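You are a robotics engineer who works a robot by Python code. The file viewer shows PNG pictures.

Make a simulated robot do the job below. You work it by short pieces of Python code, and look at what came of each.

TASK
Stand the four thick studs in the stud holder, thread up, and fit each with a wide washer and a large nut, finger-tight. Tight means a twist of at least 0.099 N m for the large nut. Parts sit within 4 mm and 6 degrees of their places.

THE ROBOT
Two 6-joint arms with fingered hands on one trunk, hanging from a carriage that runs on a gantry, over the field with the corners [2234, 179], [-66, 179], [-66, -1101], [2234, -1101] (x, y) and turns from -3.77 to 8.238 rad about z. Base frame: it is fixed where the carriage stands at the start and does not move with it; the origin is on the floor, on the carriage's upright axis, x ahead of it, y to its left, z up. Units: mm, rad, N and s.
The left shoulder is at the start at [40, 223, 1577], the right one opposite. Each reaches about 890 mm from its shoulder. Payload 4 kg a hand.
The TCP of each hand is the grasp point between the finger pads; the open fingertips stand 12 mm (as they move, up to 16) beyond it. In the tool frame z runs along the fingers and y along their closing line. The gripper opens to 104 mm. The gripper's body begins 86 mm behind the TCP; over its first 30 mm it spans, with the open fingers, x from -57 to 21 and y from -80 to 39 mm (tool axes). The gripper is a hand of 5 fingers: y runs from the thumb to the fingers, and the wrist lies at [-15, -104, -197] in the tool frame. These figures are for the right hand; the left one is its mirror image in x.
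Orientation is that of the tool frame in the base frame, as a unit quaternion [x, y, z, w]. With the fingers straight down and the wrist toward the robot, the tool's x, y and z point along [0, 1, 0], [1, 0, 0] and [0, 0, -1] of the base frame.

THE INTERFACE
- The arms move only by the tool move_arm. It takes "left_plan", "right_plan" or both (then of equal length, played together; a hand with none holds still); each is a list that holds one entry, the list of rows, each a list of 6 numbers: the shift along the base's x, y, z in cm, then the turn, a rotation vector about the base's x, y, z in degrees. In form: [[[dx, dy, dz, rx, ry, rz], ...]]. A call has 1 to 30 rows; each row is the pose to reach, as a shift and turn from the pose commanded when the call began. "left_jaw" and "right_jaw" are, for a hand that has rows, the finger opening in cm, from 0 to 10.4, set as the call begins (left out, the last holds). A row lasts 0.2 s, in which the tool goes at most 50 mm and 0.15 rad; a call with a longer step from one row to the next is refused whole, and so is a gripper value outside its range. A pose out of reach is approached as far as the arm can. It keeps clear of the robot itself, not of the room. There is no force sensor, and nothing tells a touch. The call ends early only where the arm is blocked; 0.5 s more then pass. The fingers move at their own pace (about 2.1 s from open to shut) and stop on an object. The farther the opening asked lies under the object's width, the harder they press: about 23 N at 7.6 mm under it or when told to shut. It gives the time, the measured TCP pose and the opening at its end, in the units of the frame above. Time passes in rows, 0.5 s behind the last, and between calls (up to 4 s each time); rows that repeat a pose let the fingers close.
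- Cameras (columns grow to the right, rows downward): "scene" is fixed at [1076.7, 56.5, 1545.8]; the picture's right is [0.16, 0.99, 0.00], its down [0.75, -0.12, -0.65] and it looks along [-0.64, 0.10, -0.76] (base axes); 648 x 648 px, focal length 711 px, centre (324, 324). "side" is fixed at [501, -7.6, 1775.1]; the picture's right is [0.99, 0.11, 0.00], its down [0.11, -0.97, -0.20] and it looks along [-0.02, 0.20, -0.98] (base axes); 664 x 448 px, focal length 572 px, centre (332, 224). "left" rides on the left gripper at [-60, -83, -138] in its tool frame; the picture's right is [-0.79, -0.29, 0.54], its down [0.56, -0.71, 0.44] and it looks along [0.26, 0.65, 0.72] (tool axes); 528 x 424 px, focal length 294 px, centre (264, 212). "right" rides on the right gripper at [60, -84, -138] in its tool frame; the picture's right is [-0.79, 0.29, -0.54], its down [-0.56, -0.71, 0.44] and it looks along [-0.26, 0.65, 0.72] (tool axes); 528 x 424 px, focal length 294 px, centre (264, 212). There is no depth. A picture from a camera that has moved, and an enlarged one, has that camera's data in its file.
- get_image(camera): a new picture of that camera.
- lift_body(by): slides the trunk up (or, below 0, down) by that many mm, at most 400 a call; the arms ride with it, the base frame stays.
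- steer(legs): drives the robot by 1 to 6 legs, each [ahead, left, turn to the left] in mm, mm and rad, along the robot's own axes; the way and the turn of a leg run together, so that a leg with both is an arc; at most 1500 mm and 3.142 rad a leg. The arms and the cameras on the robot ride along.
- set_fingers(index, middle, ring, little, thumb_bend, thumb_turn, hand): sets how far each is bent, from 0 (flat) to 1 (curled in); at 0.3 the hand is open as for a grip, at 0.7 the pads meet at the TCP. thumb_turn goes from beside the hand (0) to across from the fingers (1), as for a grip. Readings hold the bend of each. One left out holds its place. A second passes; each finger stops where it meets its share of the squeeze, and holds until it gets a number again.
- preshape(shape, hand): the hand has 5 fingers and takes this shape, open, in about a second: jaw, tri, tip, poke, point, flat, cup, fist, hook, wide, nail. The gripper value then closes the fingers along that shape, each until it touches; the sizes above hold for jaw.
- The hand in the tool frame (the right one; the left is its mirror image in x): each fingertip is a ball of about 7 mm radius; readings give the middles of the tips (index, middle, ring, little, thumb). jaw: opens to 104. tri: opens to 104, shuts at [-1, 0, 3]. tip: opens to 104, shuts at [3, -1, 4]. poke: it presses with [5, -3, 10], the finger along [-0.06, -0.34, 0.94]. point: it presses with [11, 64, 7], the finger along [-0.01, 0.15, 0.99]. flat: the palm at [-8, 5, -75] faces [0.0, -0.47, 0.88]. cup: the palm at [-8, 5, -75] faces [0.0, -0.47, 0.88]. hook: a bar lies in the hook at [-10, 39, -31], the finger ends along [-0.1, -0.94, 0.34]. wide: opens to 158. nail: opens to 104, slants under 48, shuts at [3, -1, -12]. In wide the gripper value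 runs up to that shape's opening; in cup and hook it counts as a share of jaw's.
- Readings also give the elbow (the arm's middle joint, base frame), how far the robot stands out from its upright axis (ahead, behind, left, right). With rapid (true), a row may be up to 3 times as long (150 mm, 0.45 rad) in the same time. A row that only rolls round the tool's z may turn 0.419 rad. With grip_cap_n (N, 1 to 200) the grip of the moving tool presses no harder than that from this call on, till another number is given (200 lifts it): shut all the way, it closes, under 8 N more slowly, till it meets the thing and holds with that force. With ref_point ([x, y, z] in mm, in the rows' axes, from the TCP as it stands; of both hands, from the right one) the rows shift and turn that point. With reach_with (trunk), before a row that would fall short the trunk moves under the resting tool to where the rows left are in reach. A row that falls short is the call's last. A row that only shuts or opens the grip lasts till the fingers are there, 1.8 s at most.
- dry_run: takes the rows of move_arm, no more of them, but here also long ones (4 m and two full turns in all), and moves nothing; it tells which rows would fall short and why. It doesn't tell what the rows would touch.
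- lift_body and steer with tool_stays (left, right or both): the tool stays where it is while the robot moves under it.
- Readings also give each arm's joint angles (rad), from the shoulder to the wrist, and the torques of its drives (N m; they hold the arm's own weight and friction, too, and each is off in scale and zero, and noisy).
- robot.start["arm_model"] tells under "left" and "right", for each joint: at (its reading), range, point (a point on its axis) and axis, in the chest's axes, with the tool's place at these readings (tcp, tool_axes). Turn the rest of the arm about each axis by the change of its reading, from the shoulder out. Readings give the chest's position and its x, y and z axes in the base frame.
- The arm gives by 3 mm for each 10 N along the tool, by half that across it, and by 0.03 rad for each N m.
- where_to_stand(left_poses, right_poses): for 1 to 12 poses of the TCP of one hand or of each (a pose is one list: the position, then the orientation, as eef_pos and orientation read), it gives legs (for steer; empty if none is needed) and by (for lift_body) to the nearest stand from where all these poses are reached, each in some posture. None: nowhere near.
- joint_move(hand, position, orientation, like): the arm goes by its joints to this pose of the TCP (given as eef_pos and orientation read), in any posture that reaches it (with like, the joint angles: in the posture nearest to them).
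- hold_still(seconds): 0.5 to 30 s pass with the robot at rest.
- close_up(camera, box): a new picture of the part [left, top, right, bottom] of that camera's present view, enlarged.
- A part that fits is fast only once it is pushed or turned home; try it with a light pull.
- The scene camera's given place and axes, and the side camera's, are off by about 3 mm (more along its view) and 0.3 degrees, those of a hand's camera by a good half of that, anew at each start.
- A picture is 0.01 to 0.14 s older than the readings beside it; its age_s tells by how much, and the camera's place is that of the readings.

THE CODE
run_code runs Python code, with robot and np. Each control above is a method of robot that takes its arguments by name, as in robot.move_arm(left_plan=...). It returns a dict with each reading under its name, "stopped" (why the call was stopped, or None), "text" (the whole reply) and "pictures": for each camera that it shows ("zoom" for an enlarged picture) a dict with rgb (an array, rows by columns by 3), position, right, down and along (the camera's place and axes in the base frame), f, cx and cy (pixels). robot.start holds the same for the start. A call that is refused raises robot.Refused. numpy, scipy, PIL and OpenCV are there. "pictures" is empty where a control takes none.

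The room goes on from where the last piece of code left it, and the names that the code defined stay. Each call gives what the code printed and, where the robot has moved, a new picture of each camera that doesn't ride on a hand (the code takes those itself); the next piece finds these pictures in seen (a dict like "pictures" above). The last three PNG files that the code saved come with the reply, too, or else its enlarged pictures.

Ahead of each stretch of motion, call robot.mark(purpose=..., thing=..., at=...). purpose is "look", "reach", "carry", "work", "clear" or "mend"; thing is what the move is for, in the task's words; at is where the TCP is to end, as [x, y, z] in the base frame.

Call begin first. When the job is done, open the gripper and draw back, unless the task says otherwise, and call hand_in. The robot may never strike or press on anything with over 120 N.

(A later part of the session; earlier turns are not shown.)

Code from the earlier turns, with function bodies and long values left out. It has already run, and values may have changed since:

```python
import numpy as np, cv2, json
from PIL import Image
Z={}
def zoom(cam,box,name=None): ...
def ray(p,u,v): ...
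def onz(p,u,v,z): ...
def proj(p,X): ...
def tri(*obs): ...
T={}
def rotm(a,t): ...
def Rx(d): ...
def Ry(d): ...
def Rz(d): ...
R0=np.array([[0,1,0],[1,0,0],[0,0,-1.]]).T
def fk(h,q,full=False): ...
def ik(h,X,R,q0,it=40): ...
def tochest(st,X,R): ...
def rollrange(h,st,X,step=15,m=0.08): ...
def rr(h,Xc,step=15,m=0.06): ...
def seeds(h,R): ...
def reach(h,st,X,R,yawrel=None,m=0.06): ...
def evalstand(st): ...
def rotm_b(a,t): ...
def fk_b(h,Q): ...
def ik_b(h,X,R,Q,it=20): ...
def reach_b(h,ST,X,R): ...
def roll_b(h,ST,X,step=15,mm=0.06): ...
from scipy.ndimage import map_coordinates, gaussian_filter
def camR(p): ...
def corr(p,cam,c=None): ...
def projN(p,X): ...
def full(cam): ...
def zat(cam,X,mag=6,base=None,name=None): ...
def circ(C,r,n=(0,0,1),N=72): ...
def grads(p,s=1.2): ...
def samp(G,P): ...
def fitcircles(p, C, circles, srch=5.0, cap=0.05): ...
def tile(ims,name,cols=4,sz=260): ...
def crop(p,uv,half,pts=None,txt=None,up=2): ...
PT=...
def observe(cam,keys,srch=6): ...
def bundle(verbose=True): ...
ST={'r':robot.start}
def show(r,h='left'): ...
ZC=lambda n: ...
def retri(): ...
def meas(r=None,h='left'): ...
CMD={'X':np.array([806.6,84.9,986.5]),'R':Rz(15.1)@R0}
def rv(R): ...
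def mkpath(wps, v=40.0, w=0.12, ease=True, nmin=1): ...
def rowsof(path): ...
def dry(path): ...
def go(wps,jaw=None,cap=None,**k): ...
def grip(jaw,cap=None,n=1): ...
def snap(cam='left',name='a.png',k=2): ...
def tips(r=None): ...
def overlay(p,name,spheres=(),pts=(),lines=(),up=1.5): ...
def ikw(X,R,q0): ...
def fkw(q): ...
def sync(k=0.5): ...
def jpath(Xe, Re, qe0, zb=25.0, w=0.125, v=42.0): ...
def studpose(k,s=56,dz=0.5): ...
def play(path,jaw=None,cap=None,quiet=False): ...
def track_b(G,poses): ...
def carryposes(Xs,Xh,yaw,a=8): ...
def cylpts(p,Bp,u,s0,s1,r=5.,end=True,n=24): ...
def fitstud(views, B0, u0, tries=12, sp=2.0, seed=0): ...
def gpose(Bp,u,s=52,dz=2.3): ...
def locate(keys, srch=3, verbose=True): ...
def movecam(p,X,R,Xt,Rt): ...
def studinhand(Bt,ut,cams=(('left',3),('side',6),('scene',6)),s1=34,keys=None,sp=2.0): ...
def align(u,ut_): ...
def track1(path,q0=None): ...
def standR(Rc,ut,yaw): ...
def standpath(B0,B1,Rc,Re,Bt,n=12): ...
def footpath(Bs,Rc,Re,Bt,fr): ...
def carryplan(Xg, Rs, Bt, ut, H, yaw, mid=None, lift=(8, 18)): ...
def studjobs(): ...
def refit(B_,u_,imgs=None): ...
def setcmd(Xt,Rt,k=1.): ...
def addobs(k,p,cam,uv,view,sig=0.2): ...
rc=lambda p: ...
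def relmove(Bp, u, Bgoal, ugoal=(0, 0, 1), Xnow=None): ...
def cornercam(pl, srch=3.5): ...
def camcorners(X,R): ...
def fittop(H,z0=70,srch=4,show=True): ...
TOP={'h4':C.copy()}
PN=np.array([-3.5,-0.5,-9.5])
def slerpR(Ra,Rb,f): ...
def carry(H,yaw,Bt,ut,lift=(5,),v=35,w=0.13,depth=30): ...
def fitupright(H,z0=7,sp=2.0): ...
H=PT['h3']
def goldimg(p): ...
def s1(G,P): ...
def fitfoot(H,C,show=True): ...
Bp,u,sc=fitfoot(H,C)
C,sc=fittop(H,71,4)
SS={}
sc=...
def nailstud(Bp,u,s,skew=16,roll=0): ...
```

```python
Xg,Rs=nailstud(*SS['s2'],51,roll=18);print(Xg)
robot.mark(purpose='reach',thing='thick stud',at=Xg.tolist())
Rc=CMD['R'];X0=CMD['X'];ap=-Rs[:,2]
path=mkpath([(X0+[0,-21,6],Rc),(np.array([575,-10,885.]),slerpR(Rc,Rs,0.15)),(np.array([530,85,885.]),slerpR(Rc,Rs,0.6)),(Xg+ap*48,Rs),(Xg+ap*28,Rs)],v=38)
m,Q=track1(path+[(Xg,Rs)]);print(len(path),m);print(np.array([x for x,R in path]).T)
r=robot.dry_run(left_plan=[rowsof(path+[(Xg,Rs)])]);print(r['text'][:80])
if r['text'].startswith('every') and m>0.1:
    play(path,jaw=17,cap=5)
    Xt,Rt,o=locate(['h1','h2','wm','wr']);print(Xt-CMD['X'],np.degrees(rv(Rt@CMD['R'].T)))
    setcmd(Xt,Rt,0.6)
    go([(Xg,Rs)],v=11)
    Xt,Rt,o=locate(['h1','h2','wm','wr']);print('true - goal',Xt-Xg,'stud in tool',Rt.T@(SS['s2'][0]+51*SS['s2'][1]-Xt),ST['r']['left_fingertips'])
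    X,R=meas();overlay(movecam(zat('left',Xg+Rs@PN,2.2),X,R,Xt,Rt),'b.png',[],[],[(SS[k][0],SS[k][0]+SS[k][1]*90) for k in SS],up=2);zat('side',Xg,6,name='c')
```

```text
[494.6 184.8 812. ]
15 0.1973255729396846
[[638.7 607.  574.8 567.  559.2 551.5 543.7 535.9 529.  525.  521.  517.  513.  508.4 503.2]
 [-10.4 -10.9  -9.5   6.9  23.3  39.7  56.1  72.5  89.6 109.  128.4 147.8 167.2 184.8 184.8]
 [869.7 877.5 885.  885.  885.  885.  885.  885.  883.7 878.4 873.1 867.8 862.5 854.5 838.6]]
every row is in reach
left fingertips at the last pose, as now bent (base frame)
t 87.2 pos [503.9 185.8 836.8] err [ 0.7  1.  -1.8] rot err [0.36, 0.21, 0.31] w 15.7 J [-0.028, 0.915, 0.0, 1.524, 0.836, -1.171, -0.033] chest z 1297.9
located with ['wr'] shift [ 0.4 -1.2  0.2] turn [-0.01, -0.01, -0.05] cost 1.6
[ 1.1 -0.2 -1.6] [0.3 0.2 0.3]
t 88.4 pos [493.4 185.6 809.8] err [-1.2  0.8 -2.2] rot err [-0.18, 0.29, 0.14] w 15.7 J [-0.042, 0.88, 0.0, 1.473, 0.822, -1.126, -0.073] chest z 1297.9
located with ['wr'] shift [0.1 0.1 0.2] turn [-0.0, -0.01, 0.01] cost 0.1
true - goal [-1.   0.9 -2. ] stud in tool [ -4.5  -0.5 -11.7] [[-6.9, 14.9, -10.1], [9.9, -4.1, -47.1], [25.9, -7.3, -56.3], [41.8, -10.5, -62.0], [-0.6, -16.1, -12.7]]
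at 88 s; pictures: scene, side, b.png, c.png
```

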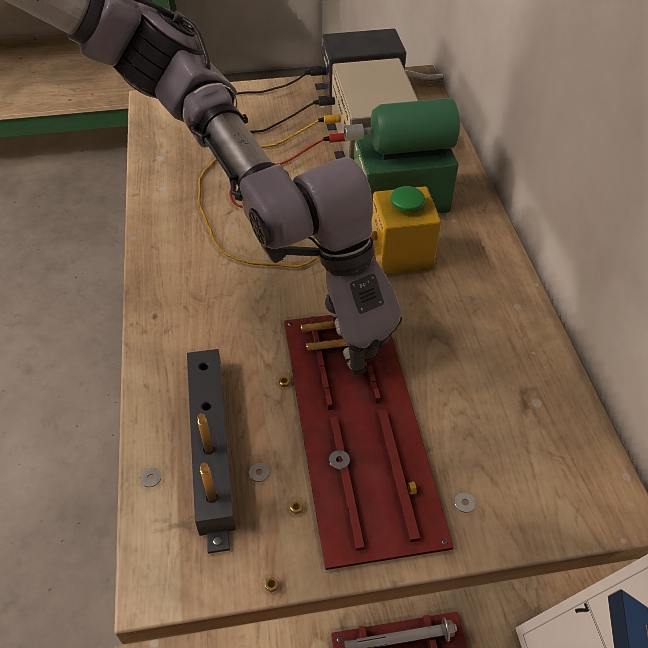

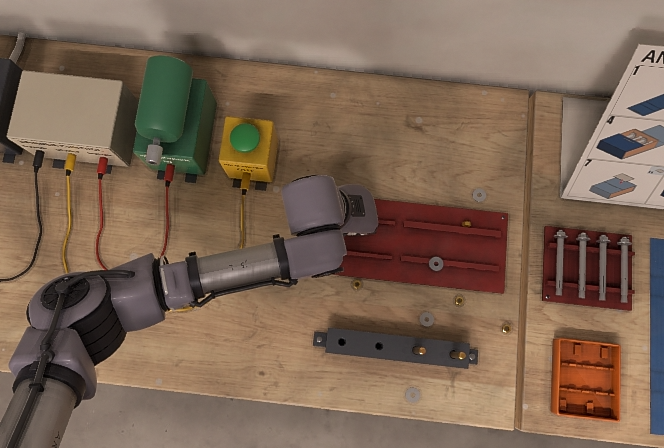

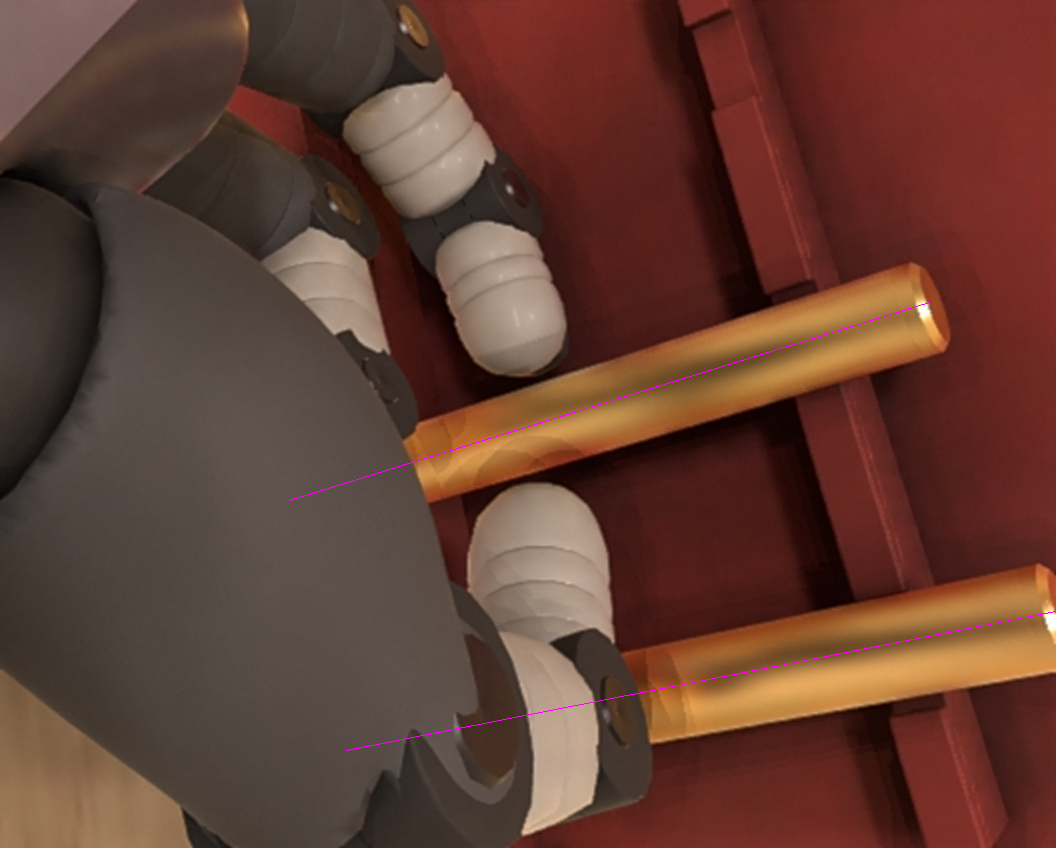

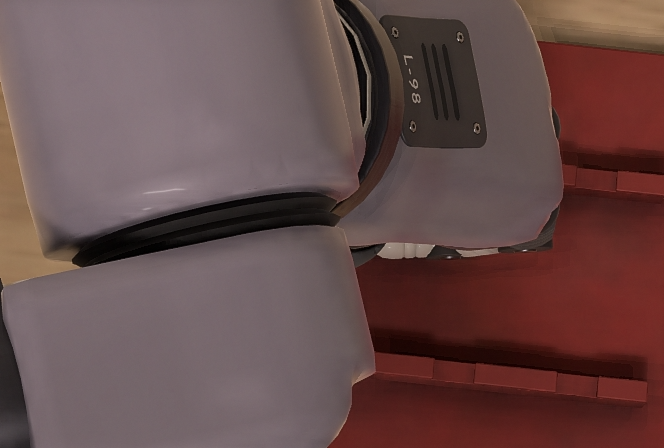

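```python
play([(CMD['X']+ap*2.6,Rs)])
Xt,Rt,o=locate(['h1','h2','wm','wr']);pin=Rt.T@(SS['s2'][0]+51*SS['s2'][1]-Xt);print('stud in tool',pin)
if -10.9<pin[2]<-8:
    Bt=Rt.T@(SS['s2'][0]-Xt);ut=Rt.T@SS['s2'][1]
    grip(0,cap=5);print(ST['r']['left_fingertips'])
    robot.mark(purpose='carry',thing='thick stud',at=[579,5,862])
    play([(CMD['X']+[0,0,8],Rs),(CMD['X']+[0,0,17],Rs)]);print(ST['r']['left_fingertips'])
    Bp,u,Bt,ut=studinhand(Bt,ut,sp=3,keys=['h1','h2','wm','wr'],s1=22,cams=(('left',3),('scene',6)))
    zat('left',meas()[0]+Rs@PN,2.2,name='b')
```

```text
t 88.9 pos [493.5 186.  813.6] err [-1.9  1.2 -0.9] rot err [-0.11, 0.38, 0.13] w 15.7 J [-0.038, 0.883, 0.0, 1.475, 0.827, -1.131, -0.072] chest z 1297.9
located with ['wr'] shift [ 0.  -0.7 -0.2] turn [0.0, 0.01, -0.04] cost 0.6
stud in tool [-4.3  0.7 -8.5]
t 90.2 pos [495.4 186.4 815. ] err [0.  1.6 0.5] rot err [-0.18, 0.29, 0.14] w 4.1 J [-0.037, 0.883, 0.0, 1.475, 0.826, -1.131, -0.072] chest z 1297.9
[[-8.1, 7.6, -11.7], [10.5, -3.5, -51.9], [25.1, -7.0, -59.7], [42.0, -10.4, -64.7], [-0.7, -10.8, -12.9]]
t 91.1 pos [494.1 185.9 830.8] err [-1.3  1.1 -0.7] rot err [-0.18, 0.29, 0.14] w 4.0 J [-0.061, 0.929, 0.0, 1.525, 0.857, -1.143, -0.031] chest z 1297.9
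[[-8.1, 7.6, -11.7], [9.9, -3.9, -55.1], [27.5, -5.3, -61.5], [41.8, -8.1, -67.3], [-0.7, -10.8, -12.9]]
located with ['wr'] shift [0.  0.4 0.1] turn [-0.0, -0.01, 0.02] cost 0.2
bottom [496.7 129.4 835.2] dir*100 [ 0.2 99.8  6.7] | tool [-55.  -14.7  -4.7] [96.4 25.7 -6.8] at pinch [ 0.   0.  -8.5] score 0.88
at 91 s; pictures: scene, side, fit.png, b.png
```

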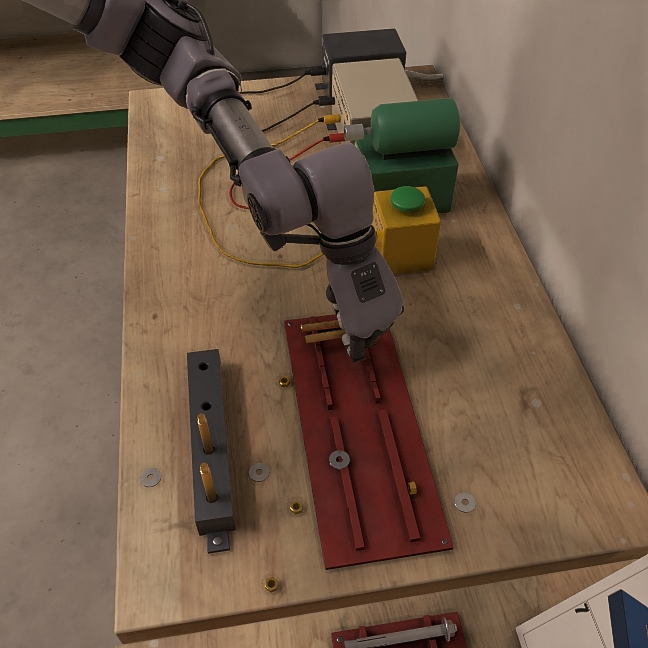

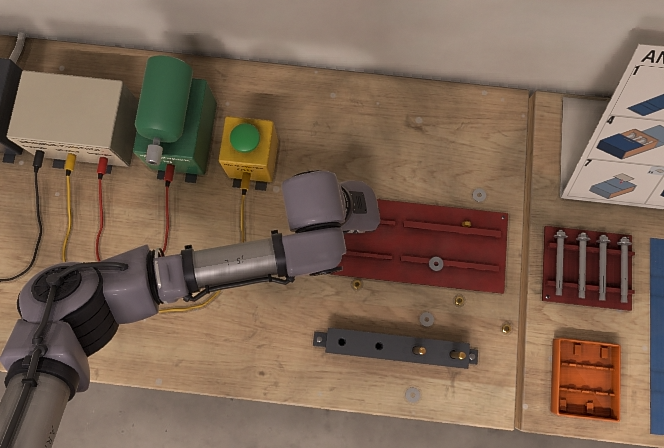

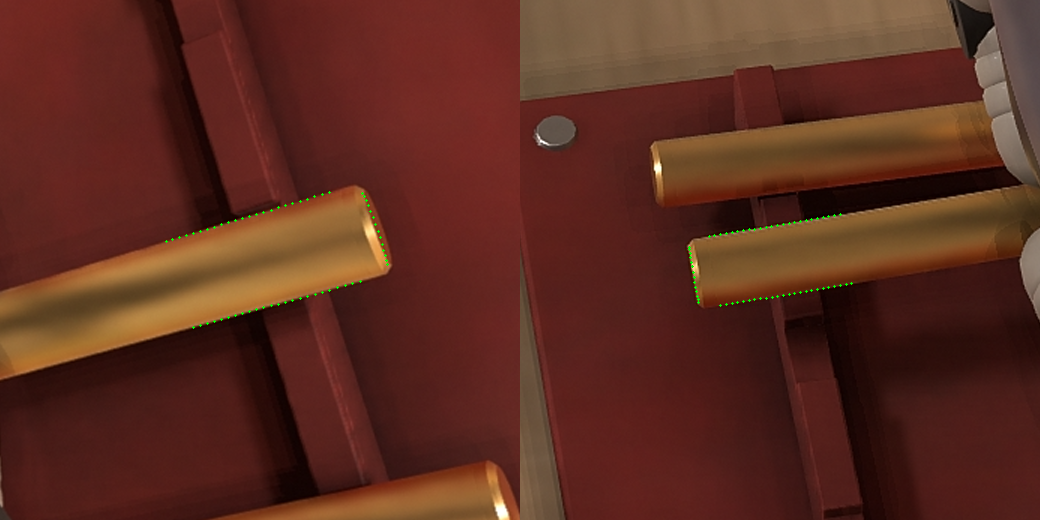

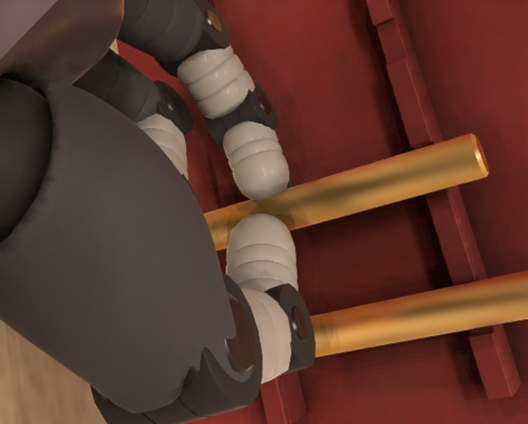

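```python
pa=Z['b']
r=robot.hold_still(seconds=1.0);show(r);print(r['left_fingertips'])
Bp,u,Bt,ut=studinhand(Bt,ut,sp=2,keys=['h1','h2','wm','wr'],s1=22,cams=(('left',3),('scene',6)))
pb=zat('left',meas()[0]+Rs@PN,2.2)
print(pa['cx'],pa['cy'],pb['cx'],pb['cy'])
Image.fromarray(np.hstack([pa['rgb'],pb['rgb'],np.clip(128+2*(pb['rgb'].astype(int)-pa['rgb']),0,255).astype(np.uint8)])).save('b.png')
```

```text
t 92.1 stop None pos [494.3, 186.1, 830.9] q [0.594, 0.789, -0.097, -0.126] w 4.0 J [-0.059, 0.929, 0.0, 1.524, 0.857, -1.145, -0.031]
[[-8.1, 7.6, -11.7], [9.8, -2.6, -53.6], [27.5, -5.3, -61.5], [42.0, -8.2, -66.5], [-0.7, -10.8, -12.9]]
located with ['wr'] shift [-0.   0.3  0.1] turn [0.0, -0.0, 0.02] cost 0.1
bottom [496.9 129.3 835.3] dir*100 [ 0.4 99.8  6.1] | tool [-55.2 -14.7  -4.7] [96.3 26.1 -6.3] at pinch [ 0.   0.2 -8.3] score 0.89
261.8 83.5 261.8 83.5
at 92 s; pictures: scene, side, fit.png, b.png
```

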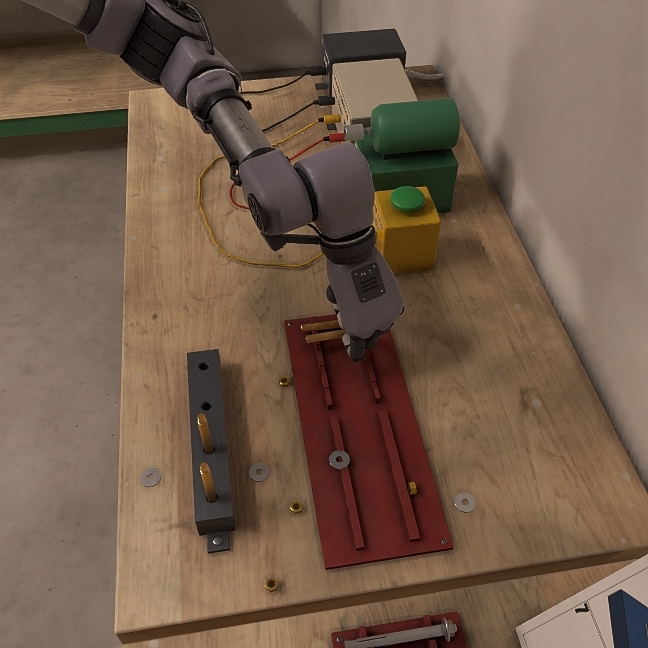

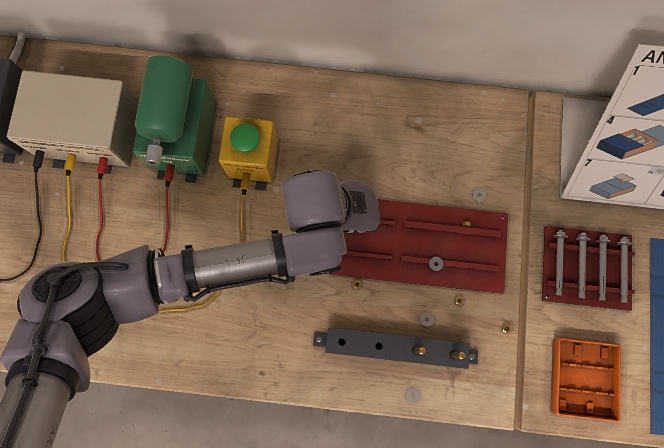

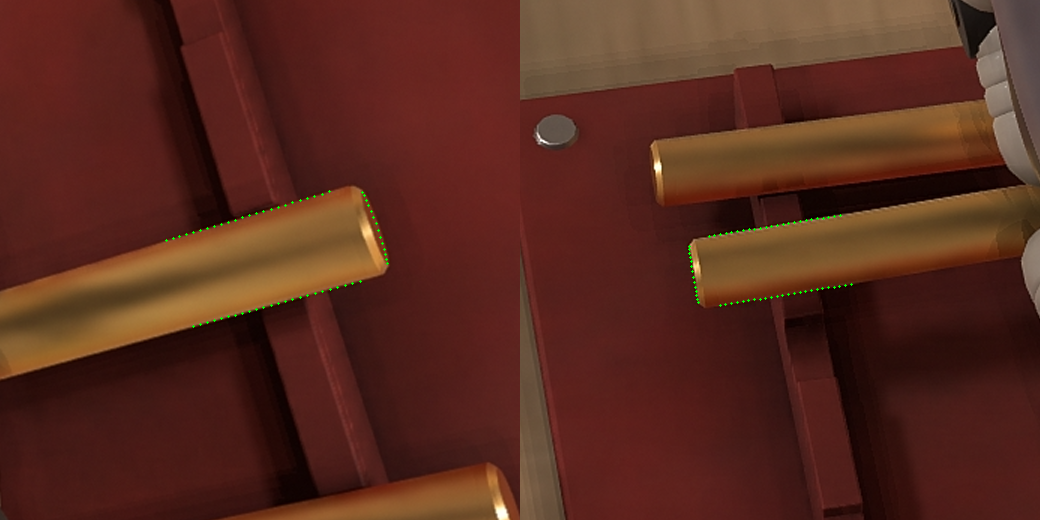

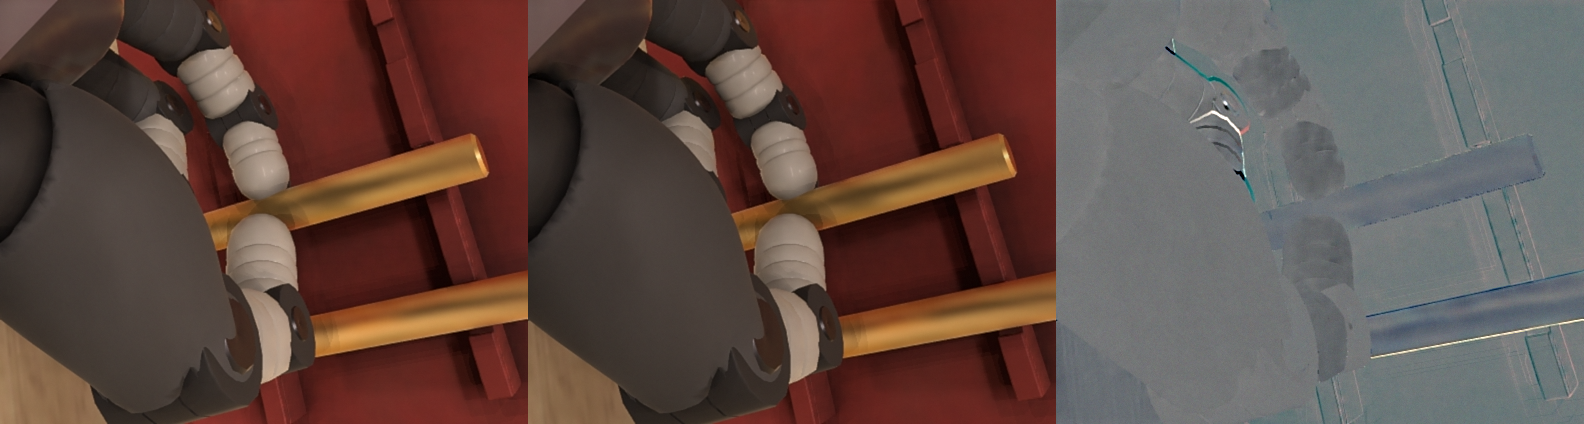

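```python
setcmd(*locate(['h1','h2','wr','wm'],verbose=False)[:2],0.6)
def upright(H,z0):
    C,s_=fittop(H,100+z0,5);Bp,u,s2_=fitfoot(H,C);print('top',C-H,round(s_,2),'foot',Bp-H,'dir',u*100,round(s2_,2));return Bp,u,C
H=PT['h2']
if carry(H,0,Bt,ut,lift=(5,)):
    Bp,u,C=upright(H,6)
```

```text
rows 14 margin 0.32
[[497.8 499.7 503.7 509.5 516.6 524.5 533.  541.7 550.3 558.5 565.8 571.7 576.3 579.3]
 [127.7 124.6 118.3 109.1  97.7  84.9  71.3  57.4  43.7  30.7  19.1   9.7   2.3  -2.4]
 [842.  845.7 848.8 851.3 853.  854.2 854.7 854.6 854.  852.8 851.1 849.  846.5 842.8]]
camera corners too near the bench []
every row is in reach
left fingertips at the last pose, as n
t 95.3 pos [579.4   5.4 898.2] err [ 0.3 -0.4 -1.3] rot err [0.1, 0.2, 0.11] w 3.2 J [-0.269, 0.124, 0.0, 1.548, -1.927, -0.78, 0.794] chest z 1297.9
[[-6.5, 7.4, -12.0], [10.3, -3.1, -55.9], [27.0, -5.9, -64.1], [42.8, -8.4, -69.0], [-0.7, -10.8, -12.9]]
top [ -0.2   2.  105. ] 0.91 foot [ 0.  -0.8  5.2] dir [ -0.2   2.8 100. ] 0.2
at 95 s; pictures: scene, side, top.png, foot.png
```

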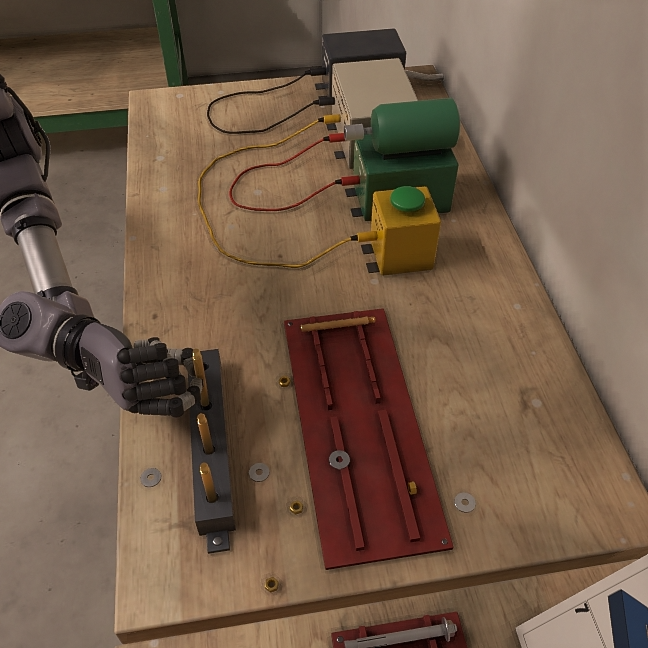

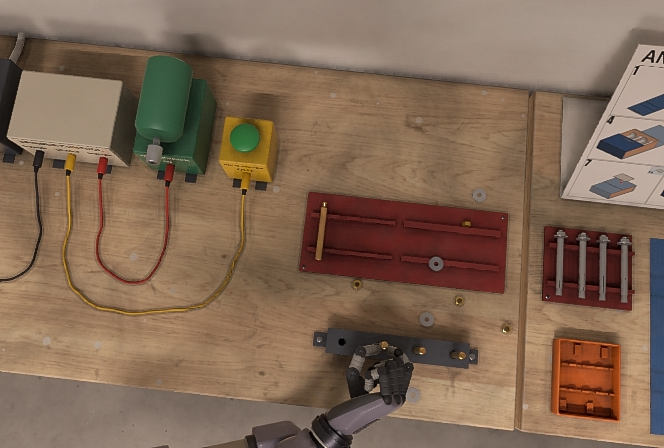

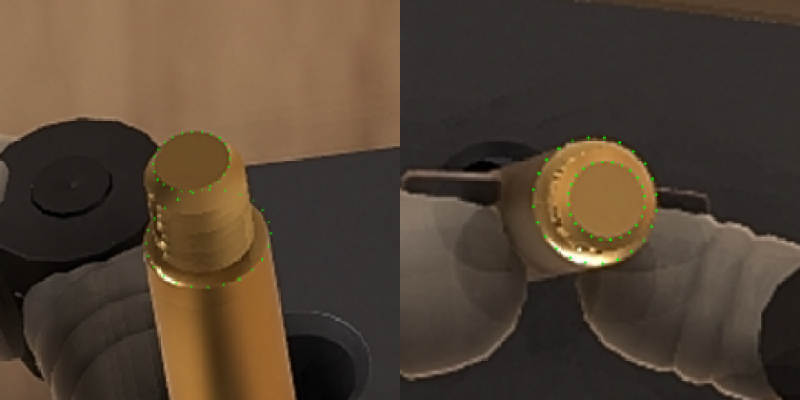

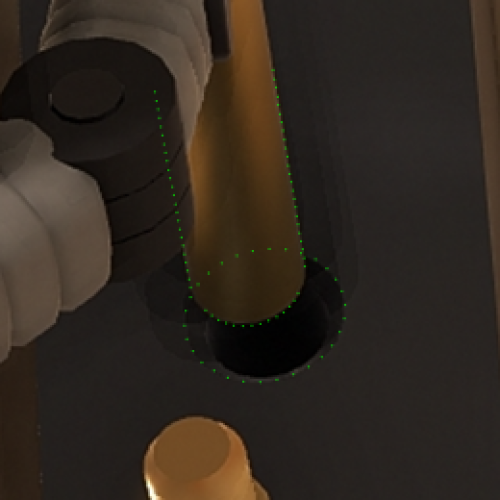

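```python
def insert(H,Bp,u,depth=27):
    X1,R1=relmove(Bp,u,H+[0,-0.3,2.5])
    cc=camcorners(X1-[0,0,depth+2.5],R1);assert not any((c[2]<805)and(c[1]>-114) for c in cc),cc
    play([(X1-[0,0,d],R1) for d in(0,2.5,5.5,10,16,23,depth+2.5)]);print(ST['r']['left_fingertips'])
    C,sc=fittop(H,100-depth,6);print('top',C-H,round(sc,2));return C,sc
C,sc=insert(H,Bp,u)
if sc>0.75 and (C-H)[2]<78 and np.hypot(*(C-H)[:2])<4:
    robot.mark(purpose='clear',thing='thick stud',at=(CMD['X']+[0,-20,8]).tolist())
    grip(20,cap=5);C,sc=fittop(H,71,4);print(C-H,sc);TOP['h2']=C.copy()
```

```text
t 97.2 pos [579.5   2.8 868.6] err [ 0.3 -1.9  1. ] rot err [0.13, 0.18, -0.02] w 4.0 J [-0.244, 0.124, 0.0, 1.422, -2.046, -0.829, 0.925] chest z 1297.9
[[-6.5, 7.4, -12.0], [9.6, -2.5, -53.8], [27.0, -5.5, -62.0], [41.8, -8.8, -67.1], [-1.1, -11.7, -12.5]]
top [-1.4 -1.6 75.2] 0.89
t 98.5 pos [579.5   2.9 868.6] err [ 0.3 -1.8  1. ] rot err [0.13, 0.31, -0.02] w 19.7 J [-0.244, 0.124, 0.0, 1.422, -2.046, -0.827, 0.925] chest z 1297.9
[ 0.4 -0.4 70. ] 0.8958442964956884
at 99 s; pictures: scene, side, top.png
```

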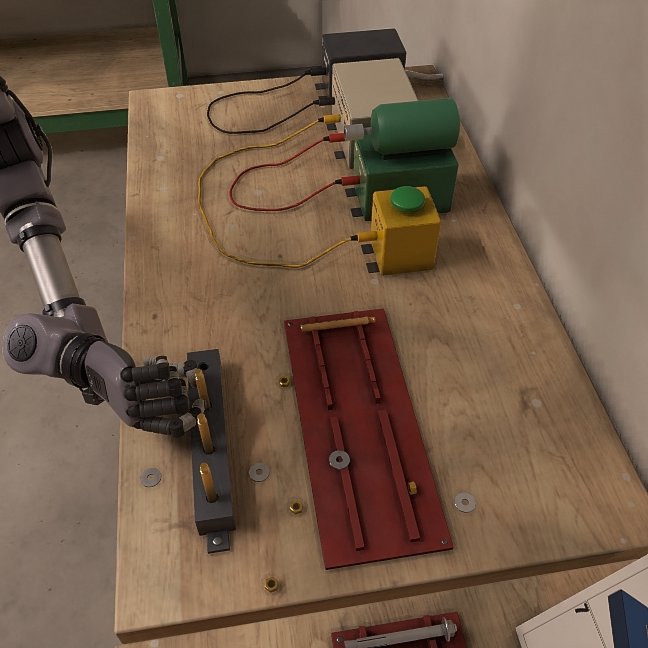

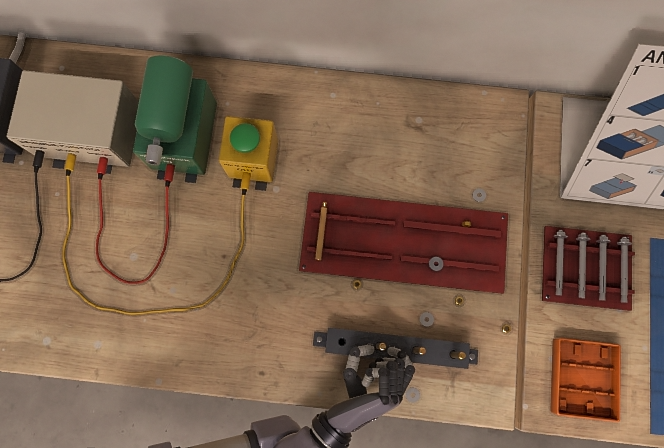

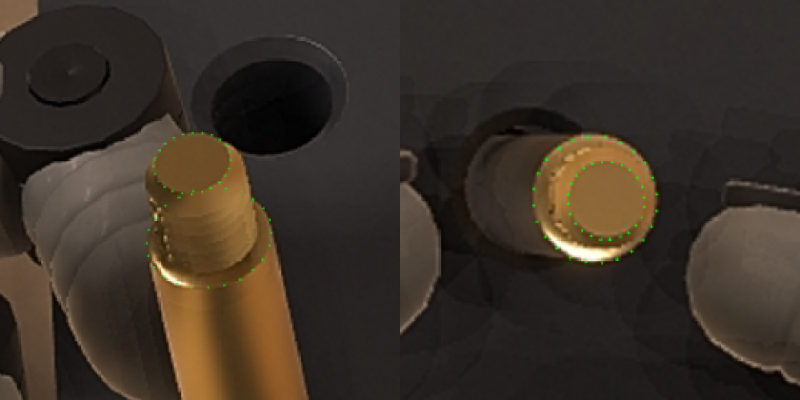

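```python
Xg,Rs=nailstud(*SS['s1'],51,roll=15);print(Xg)
robot.mark(purpose='reach',thing='thick stud',at=Xg.tolist())
Rc=CMD['R'];X0=CMD['X'];ap=-Rs[:,2]
path=mkpath([(X0+[0,-20,6],Rc),(np.array([515,-10,885.]),slerpR(Rc,Rs,0.15)),(np.array([490,85,885.]),slerpR(Rc,Rs,0.6)),(Xg+ap*48,Rs),(Xg+ap*28,Rs)],v=38)
m,Q=track1(path+[(Xg,Rs)]);print(len(path),m);print(np.array([x for x,R in path]).T)
r=robot.dry_run(left_plan=[rowsof(path+[(Xg,Rs)])]);print(r['text'][:80])
if r['text'].startswith('every') and m>0.1:
    play(path,jaw=17,cap=5)
    Xt,Rt,o=locate(['h1','wm','wr']);print(Xt-CMD['X'],np.degrees(rv(Rt@CMD['R'].T)))
    setcmd(Xt,Rt,0.9)
    go([(Xg+ap*0.5,Rs)],v=11)
    Xt,Rt,o=locate(['h1','wm','wr']);pin=Rt.T@(SS['s1'][0]+51*SS['s1'][1]-Xt);print('true - goal',Xt-Xg,'stud in tool',pin,ST['r']['left_fingertips'])
    if -10.9<pin[2]<-8 and abs(pin[1]+0.5)<2.5:
        Bt=Rt.T@(SS['s1'][0]-Xt);ut=Rt.T@SS['s1'][1]
        grip(0,cap=5);print(ST['r']['left_fingertips'])
        robot.mark(purpose='carry',thing='thick stud',at=[519,5,862])
        play([(CMD['X']+[0,0,8],Rs),(CMD['X']+[0,0,17],Rs)]);print(ST['r']['left_fingertips'])
        Bp,u,Bt,ut=studinhand(Bt,ut,sp=3,keys=['h1','wm','wr'],s1=22,cams=(('left',3),('scene',6)))
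    zat('left',meas()[0]+Rs@PN,2.2,name='b')
```

```text
[462.3 182.6 811.7]
16 0.280584405547145
[[579.2 549.5 518.6 511.5 507.4 503.4 499.4 495.4 491.4 488.2 485.5 482.7 479.9 477.2 473.7 469.6]
 [-14.  -12.9 -10.3   3.5  18.7  34.   49.2  64.5  79.7  96.5 114.1 131.7 149.4 167.  182.6 182.6]
 [873.2 878.9 884.4 885.  885.  885.  885.  885.  885.  881.8 877.  872.1 867.3 862.4 854.2 838.8]]
every row is in reach
left fingertips at the last pose, as now bent (base frame)
t 102.2 pos [468.3 180.6 837.3] err [-1.3 -2.  -1.5] rot err [0.03, 0.19, -0.29] w 16.4 J [-0.325, 1.136, 0.0, 1.648, 0.993, -0.895, 0.115] chest z 1296.9
located with ['wr'] shift [-0.1 -0.4 -0.2] turn [-0.0, 0.01, -0.03] cost 0.3
[-1.3 -2.4 -1.7] [ 0.   0.2 -0.3]
t 103.2 pos [461.8 183.2 813.1] err [-0.7  0.6  0.9] rot err [0.09, -0.39, 0.18] w 16.4 J [-0.302, 1.059, 0.0, 1.595, 0.955, -0.883, 0.063] chest z 1296.9
true - goal [-0.5  0.6  1.4] stud in tool [-4.3  0.2 -8.3] [[-7.9, 15.5, -12.3], [10.9, -3.8, -47.5], [25.8, -7.5, -56.0], [41.9, -10.4, -62.0], [-0.6, -16.0, -12.9]]
t 104.5 pos [461.9 183.2 813.2] err [-0.6  0.6  1. ] rot err [0.11, -0.39, 0.34] w 5.3 J [-0.302, 1.061, 0.0, 1.595, 0.955, -0.883, 0.063] chest z 1296.9
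[[-6.8, 8.1, -11.7], [9.8, -3.4, -51.7], [26.1, -7.2, -60.3], [42.2, -10.3, -64.0], [-0.6, -11.1, -13.6]]
t 105.4 pos [463.2 185.2 830.5] err [0.7 2.6 1.3] rot err [0.11, -0.39, 0.34] w 5.0 J [-0.344, 1.133, 0.0, 1.632, 0.993, -0.86, 0.112] chest z 1296.9
[[-6.8, 8.1, -11.7], [9.6, -3.5, -56.9], [27.5, -5.9, -63.7], [43.5, -8.3, -70.5], [-0.1, -10.6, -14.3]]
located with ['wr'] shift [0.4 0.8 0.8] turn [-0.01, -0.06, 0.06] cost 1.9
bottom [464.4 129.7 835.6] dir*100 [ -0.2 100.    2.9] | tool [-54.  -16.2  -4.3] [96.2 27.3 -2.7] at pinch [ 0.  -0.9 -5.9] score 0.7
at 105 s; pictures: scene, side, fit.png, b.png
```

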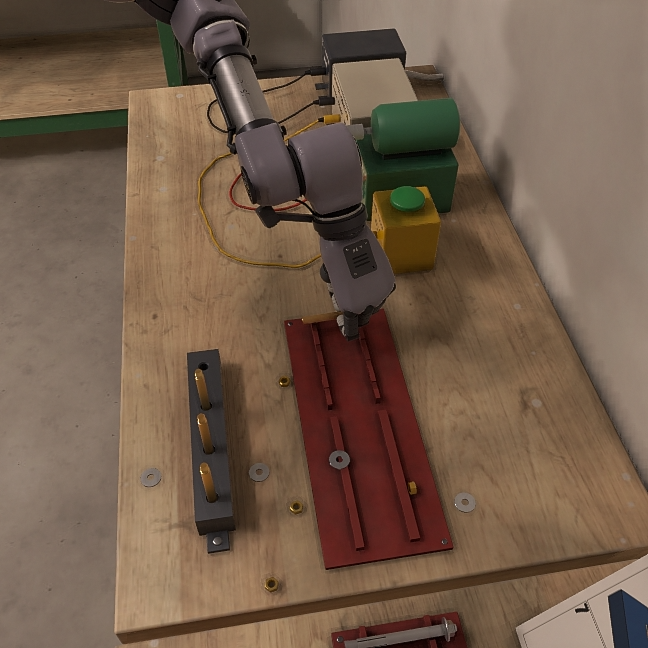

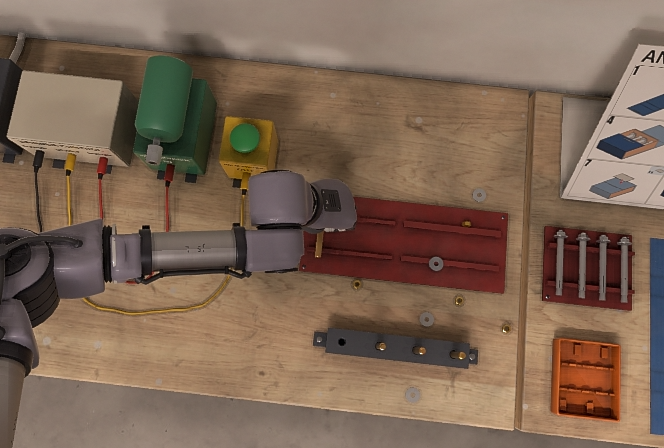

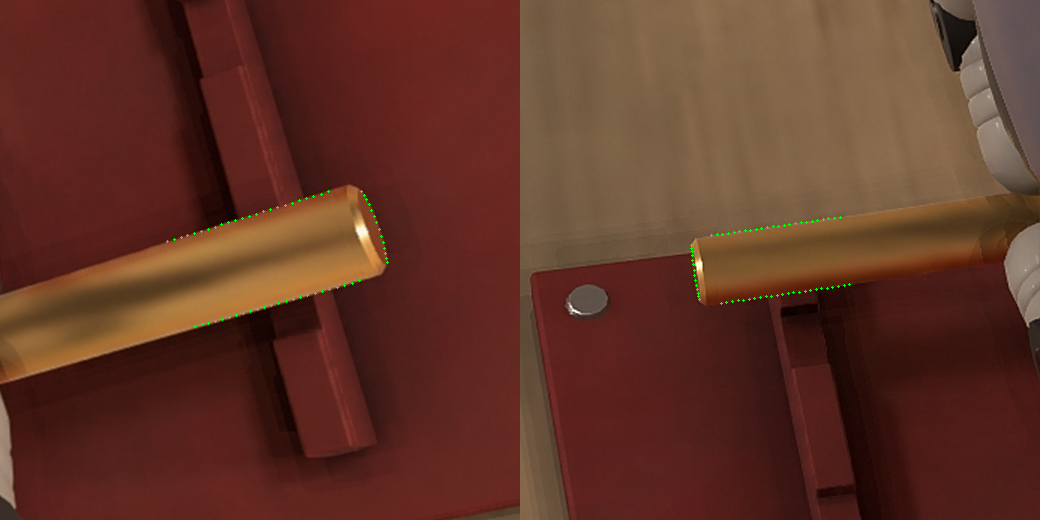

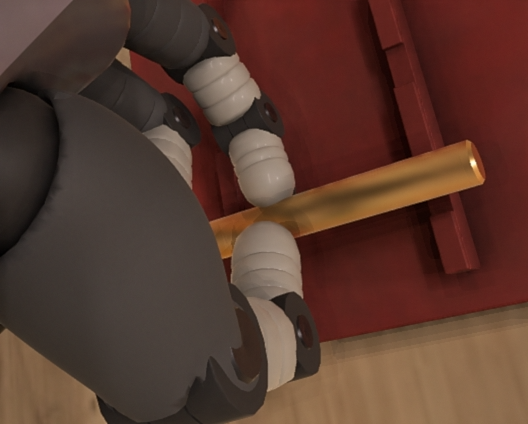

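```python
setcmd(*locate(['h1','wr','wm'],verbose=False)[:2],0.6)
ut=np.array([96.3,26.5,-5.5]);ut/=np.linalg.norm(ut)
H=PT['h1']
if carry(H,0,Bt,ut,lift=(5,)):
    Bp,u,C=upright(H,6)
```

```text
rows 14 margin 0.39
[[464.1 465.4 468.1 472.  476.8 482.2 487.9 493.8 499.6 505.1 510.  514.  517.1 519.1]
 [127.3 124.3 118.  108.8  97.4  84.7  71.2  57.3  43.6  30.6  19.1   9.6   2.3  -2.5]
 [841.4 845.3 848.5 851.  852.9 854.1 854.7 854.6 854.  852.9 851.2 849.  846.5 842.8]]
camera corners too near the bench []
every row is in reach
left fingertips at the last pose, as n
t 108.6 pos [522.3   2.1 896.9] err [ 1.9 -2.9 -1.9] rot err [-0.14, 0.03, -0.04] w 5.0 J [-0.431, 0.178, 0.0, 1.663, -1.915, -0.822, 0.85] chest z 1296.9
[[-6.2, 6.8, -11.7], [9.6, -3.5, -56.9], [27.5, -5.9, -63.7], [43.5, -8.3, -70.5], [-0.1, -10.6, -14.3]]
top [  2.   -1.7 106. ] 0.77 foot [ 1.2 -5.5  6.1] dir [ 0.7  3.8 99.9] 0.19
at 109 s; pictures: scene, side, top.png, foot.png
```

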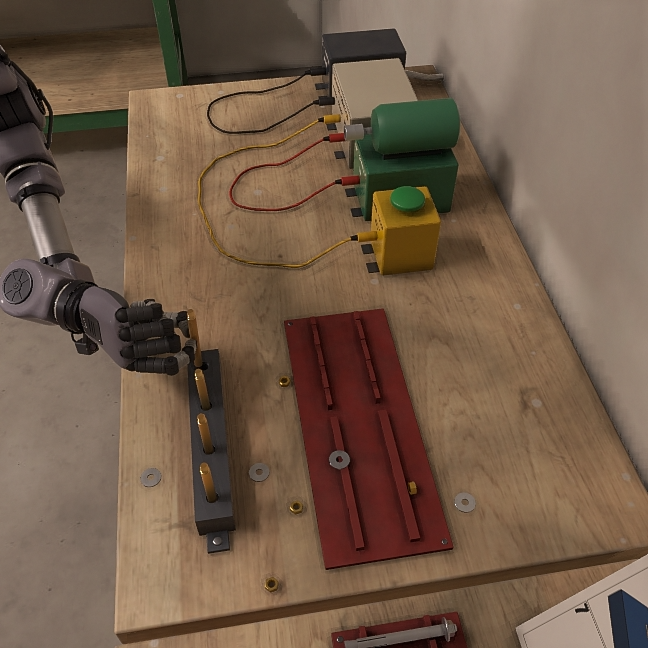

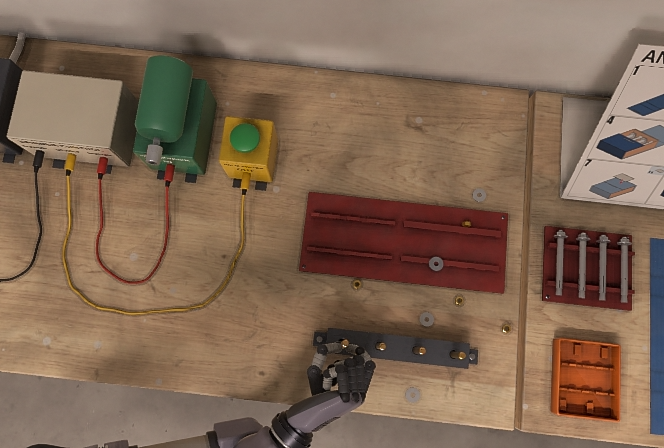

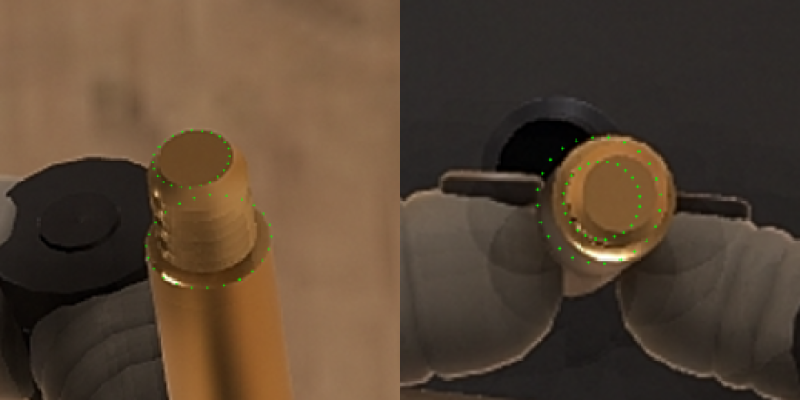

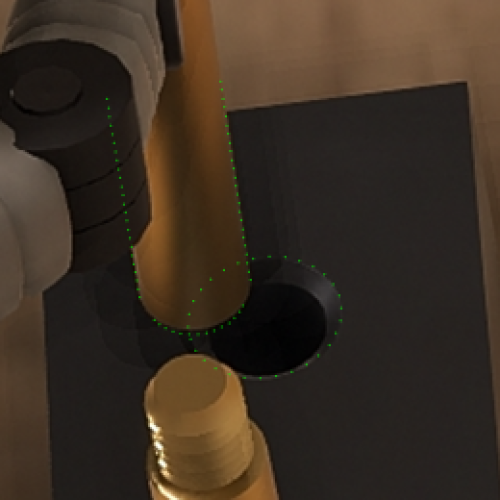

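```python
Bp,u,C=upright(H,6)
X1,R1=relmove(Bp,u,H+[0,0,4]);print(X1-CMD['X'])
go([(X1,R1)],v=3,w=0.04)
Bp,u,C=upright(H,4)
if np.hypot(*(Bp-H)[:2])<2.2:
    C,sc=insert(H,Bp,u)
    if sc>0.75 and (C-H)[2]<78 and np.hypot(*(C-H)[:2])<4:
        robot.mark(purpose='clear',thing='thick stud',at=(CMD['X']+[0,-20,8]).tolist())
        grip(20,cap=5);C,sc=fittop(H,71,4);print(C-H,sc);TOP['h1']=C.copy()
```

```text
top [  2.2  -1.7 106. ] 0.77 foot [ 1.2 -5.2  6.2] dir [ 1.   3.6 99.9] 0.19
[-1.8  3.3 -1.9]
t 109.4 pos [519.9   6.6 897. ] err [ 1.3 -1.7  0.1] rot err [-0.15, -0.16, -0.04] w 5.0 J [-0.428, 0.201, 0.0, 1.63, -1.958, -0.855, 0.902] chest z 1296.9
top [ -0.1   2.2 106.3] 0.91 foot [0.2 1.5 6.4] dir [ -0.3   0.7 100. ] 0.2
t 111.0 pos [519.    6.1 863.4] err [ 0.4  0.1 -0.2] rot err [0.19, -0.05, -0.11] w 5.1 J [-0.394, 0.19, 0.0, 1.501, -2.053, -0.892, 1.016] chest z 1296.9
[[-6.2, 6.8, -11.7], [9.6, -3.5, -56.9], [27.5, -5.9, -63.7], [43.5, -8.3, -70.5], [-0.1, -10.6, -14.3]]
top [-0.8  3.2 73.1] 0.86
t 112.5 pos [519.7   6.1 862.6] err [ 1.1  0.1 -1. ] rot err [0.07, 0.07, -0.13] w 20.0 J [-0.394, 0.188, 0.0, 1.497, -2.053, -0.892, 1.016] chest z 1296.9
[ 0.3 -0.3 69.9] 0.9200578579781806
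at 113 s; pictures: scene, side, foot.png, top.png
```

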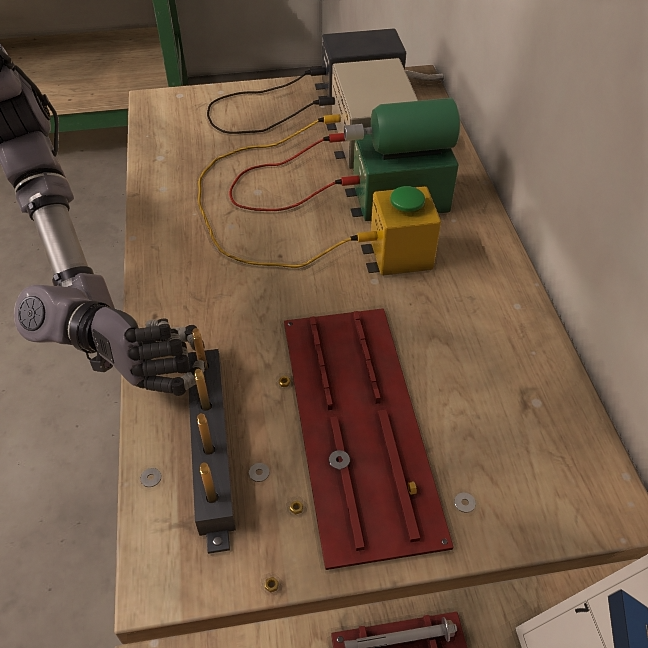

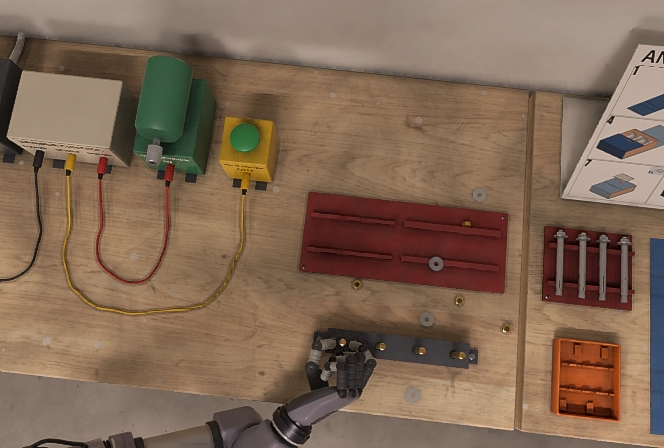

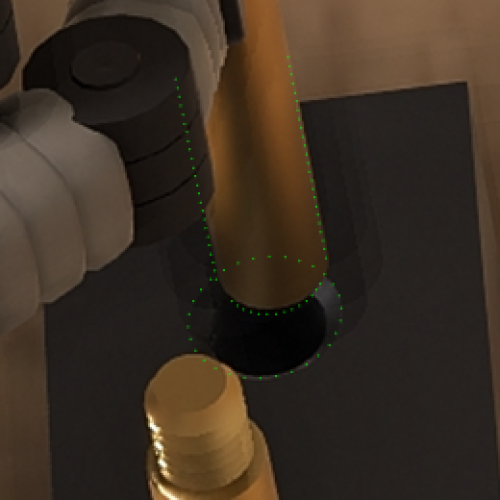

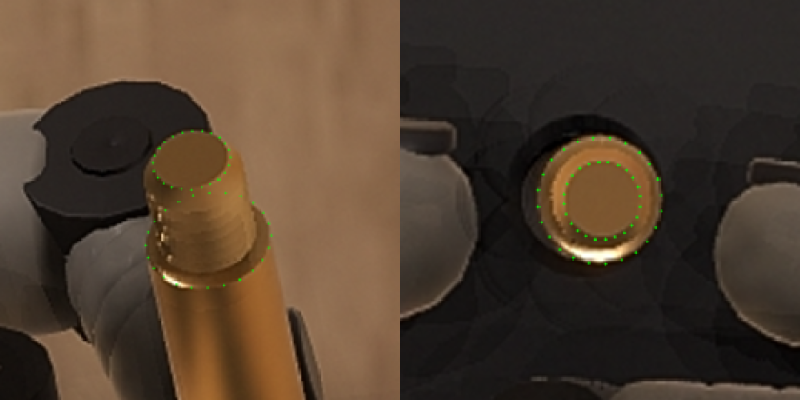

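```python
zat('scene',[540,98,805],6,name='s_C');zat('side',[540,98,805],6,name='d_C')
picks={'wm':((658,54,797),(0,15)),'wr':((665,147,811),(0,15)),'wo':((644,-71,797),(-10,0)),'wf':((733,280,797),(0,15,30)),'nA':((710,90,797),(0,15)),'nB':((791,52,797),(0,30,60)),'nC':((540,100,797),(0,15)),'nD':((712,222,803),(0,15))}
G=np.array([(x,y,np.radians(hd),z) for x in range(330,631,50) for y in range(-460,-279,40) for hd in(0,15,30) for z in(1400,1440,1480,1520)],float)
sc=np.full(len(G),9.)
for nm,(X_,ys) in picks.items():
    best=np.full(len(G),-9.)
    for y in ys:
        m,Q=reach_b('left',G,X_,Rz(y)@R0);m=np.minimum.reduce([m,Q[:,3]-0.45,Q[:,1]+0.2,-Q[:,5]-0.15]);best=np.maximum(best,m)
    sc=np.minimum(sc,best)
k=sc>0.1;G=G[k];sc=sc[k];print(len(G))
def roll_b(h,ST_,X,step=10,mm=0.06):
    m,Q0=reach_b(h,ST_,X,Rz(15)@R0);n=len(ST_);Rc=rotm_b(np.array([0,0,1.]),ST_[:,2]);RT=Rc.transpose(0,2,1)
    Xc=np.einsum('nij,nj->ni',RT,np.array(X,float)-ST_[:,[0,1,3]]);out=[]
    for s in(-1,1):
        Q=Q0.copy();alive=m>mm;A=np.zeros(n)
        for i in range(1,22):
            Q2,e,mar=ik_b(h,Xc,RT@Rz(15+s*i*step)@R0,Q,5)
            alive&=(e<1.5)&(mar.min(1)>mm)&(np.abs(Q2-Q).max(1)<0.55)&(Q2[:,1]>-0.12)&(Q2[:,3]>0.45)&(Q2[:,5]<-0.2);A[alive]=15+s*i*step;Q=Q2
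        out.append(A)
    return np.array(out).T
RRs=np.array([roll_b('left',G,(x,-2,897)) for x in(519,579,639,699)])
rng=(RRs[:,:,1]-RRs[:,:,0]).min(0)
for i in np.argsort(-(rng+60*sc))[:12]:
    print(G[i,[0,1,3]],round(np.degrees(G[i,2])),round(sc[i],2),RRs[:,i].astype(int).tolist())
```

```text
74
[ 330. -380. 1440.] 0 0.1 [[-135, 125], [-125, 125], [-125, 125], [-115, 125]]
[ 330. -340. 1440.] 0 0.16 [[-135, 65], [-125, 65], [-115, 75], [-115, 125]]
[ 380. -420. 1400.] 15 0.19 [[-115, 125], [-105, 125], [-95, 85], [-85, 75]]
[ 480. -380. 1480.] 15 0.15 [[-135, 155], [-125, 95], [-115, 75], [-105, 55]]
[ 330. -300. 1480.] 0 0.14 [[-135, 35], [-125, 35], [-125, 35], [-125, 35]]
[ 480. -340. 1520.] 15 0.15 [[-135, 75], [-125, 55], [-115, 45], [-115, 35]]
[ 430. -380. 1440.] 15 0.24 [[-125, 85], [-105, 65], [-105, 55], [-95, 45]]
[ 580. -380. 1480.] 30 0.32 [[-115, 175], [-105, 95], [-95, 65], [-85, 45]]
[ 330. -300. 1440.] 0 0.13 [[-125, 25], [-125, 25], [-115, 25], [-115, 35]]
[ 580. -340. 1520.] 30 0.22 [[-125, 35], [-115, 65], [-105, 45], [-105, 25]]
[ 530. -420. 1440.] 30 0.18 [[-105, 155], [-95, 95], [-85, 65], [-85, 45]]
[ 380. -380. 1440.] 15 0.15 [[-115, 75], [-105, 55], [-95, 45], [-95, 35]]
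at 113 s; pictures: s_C.png, d_C.png
```

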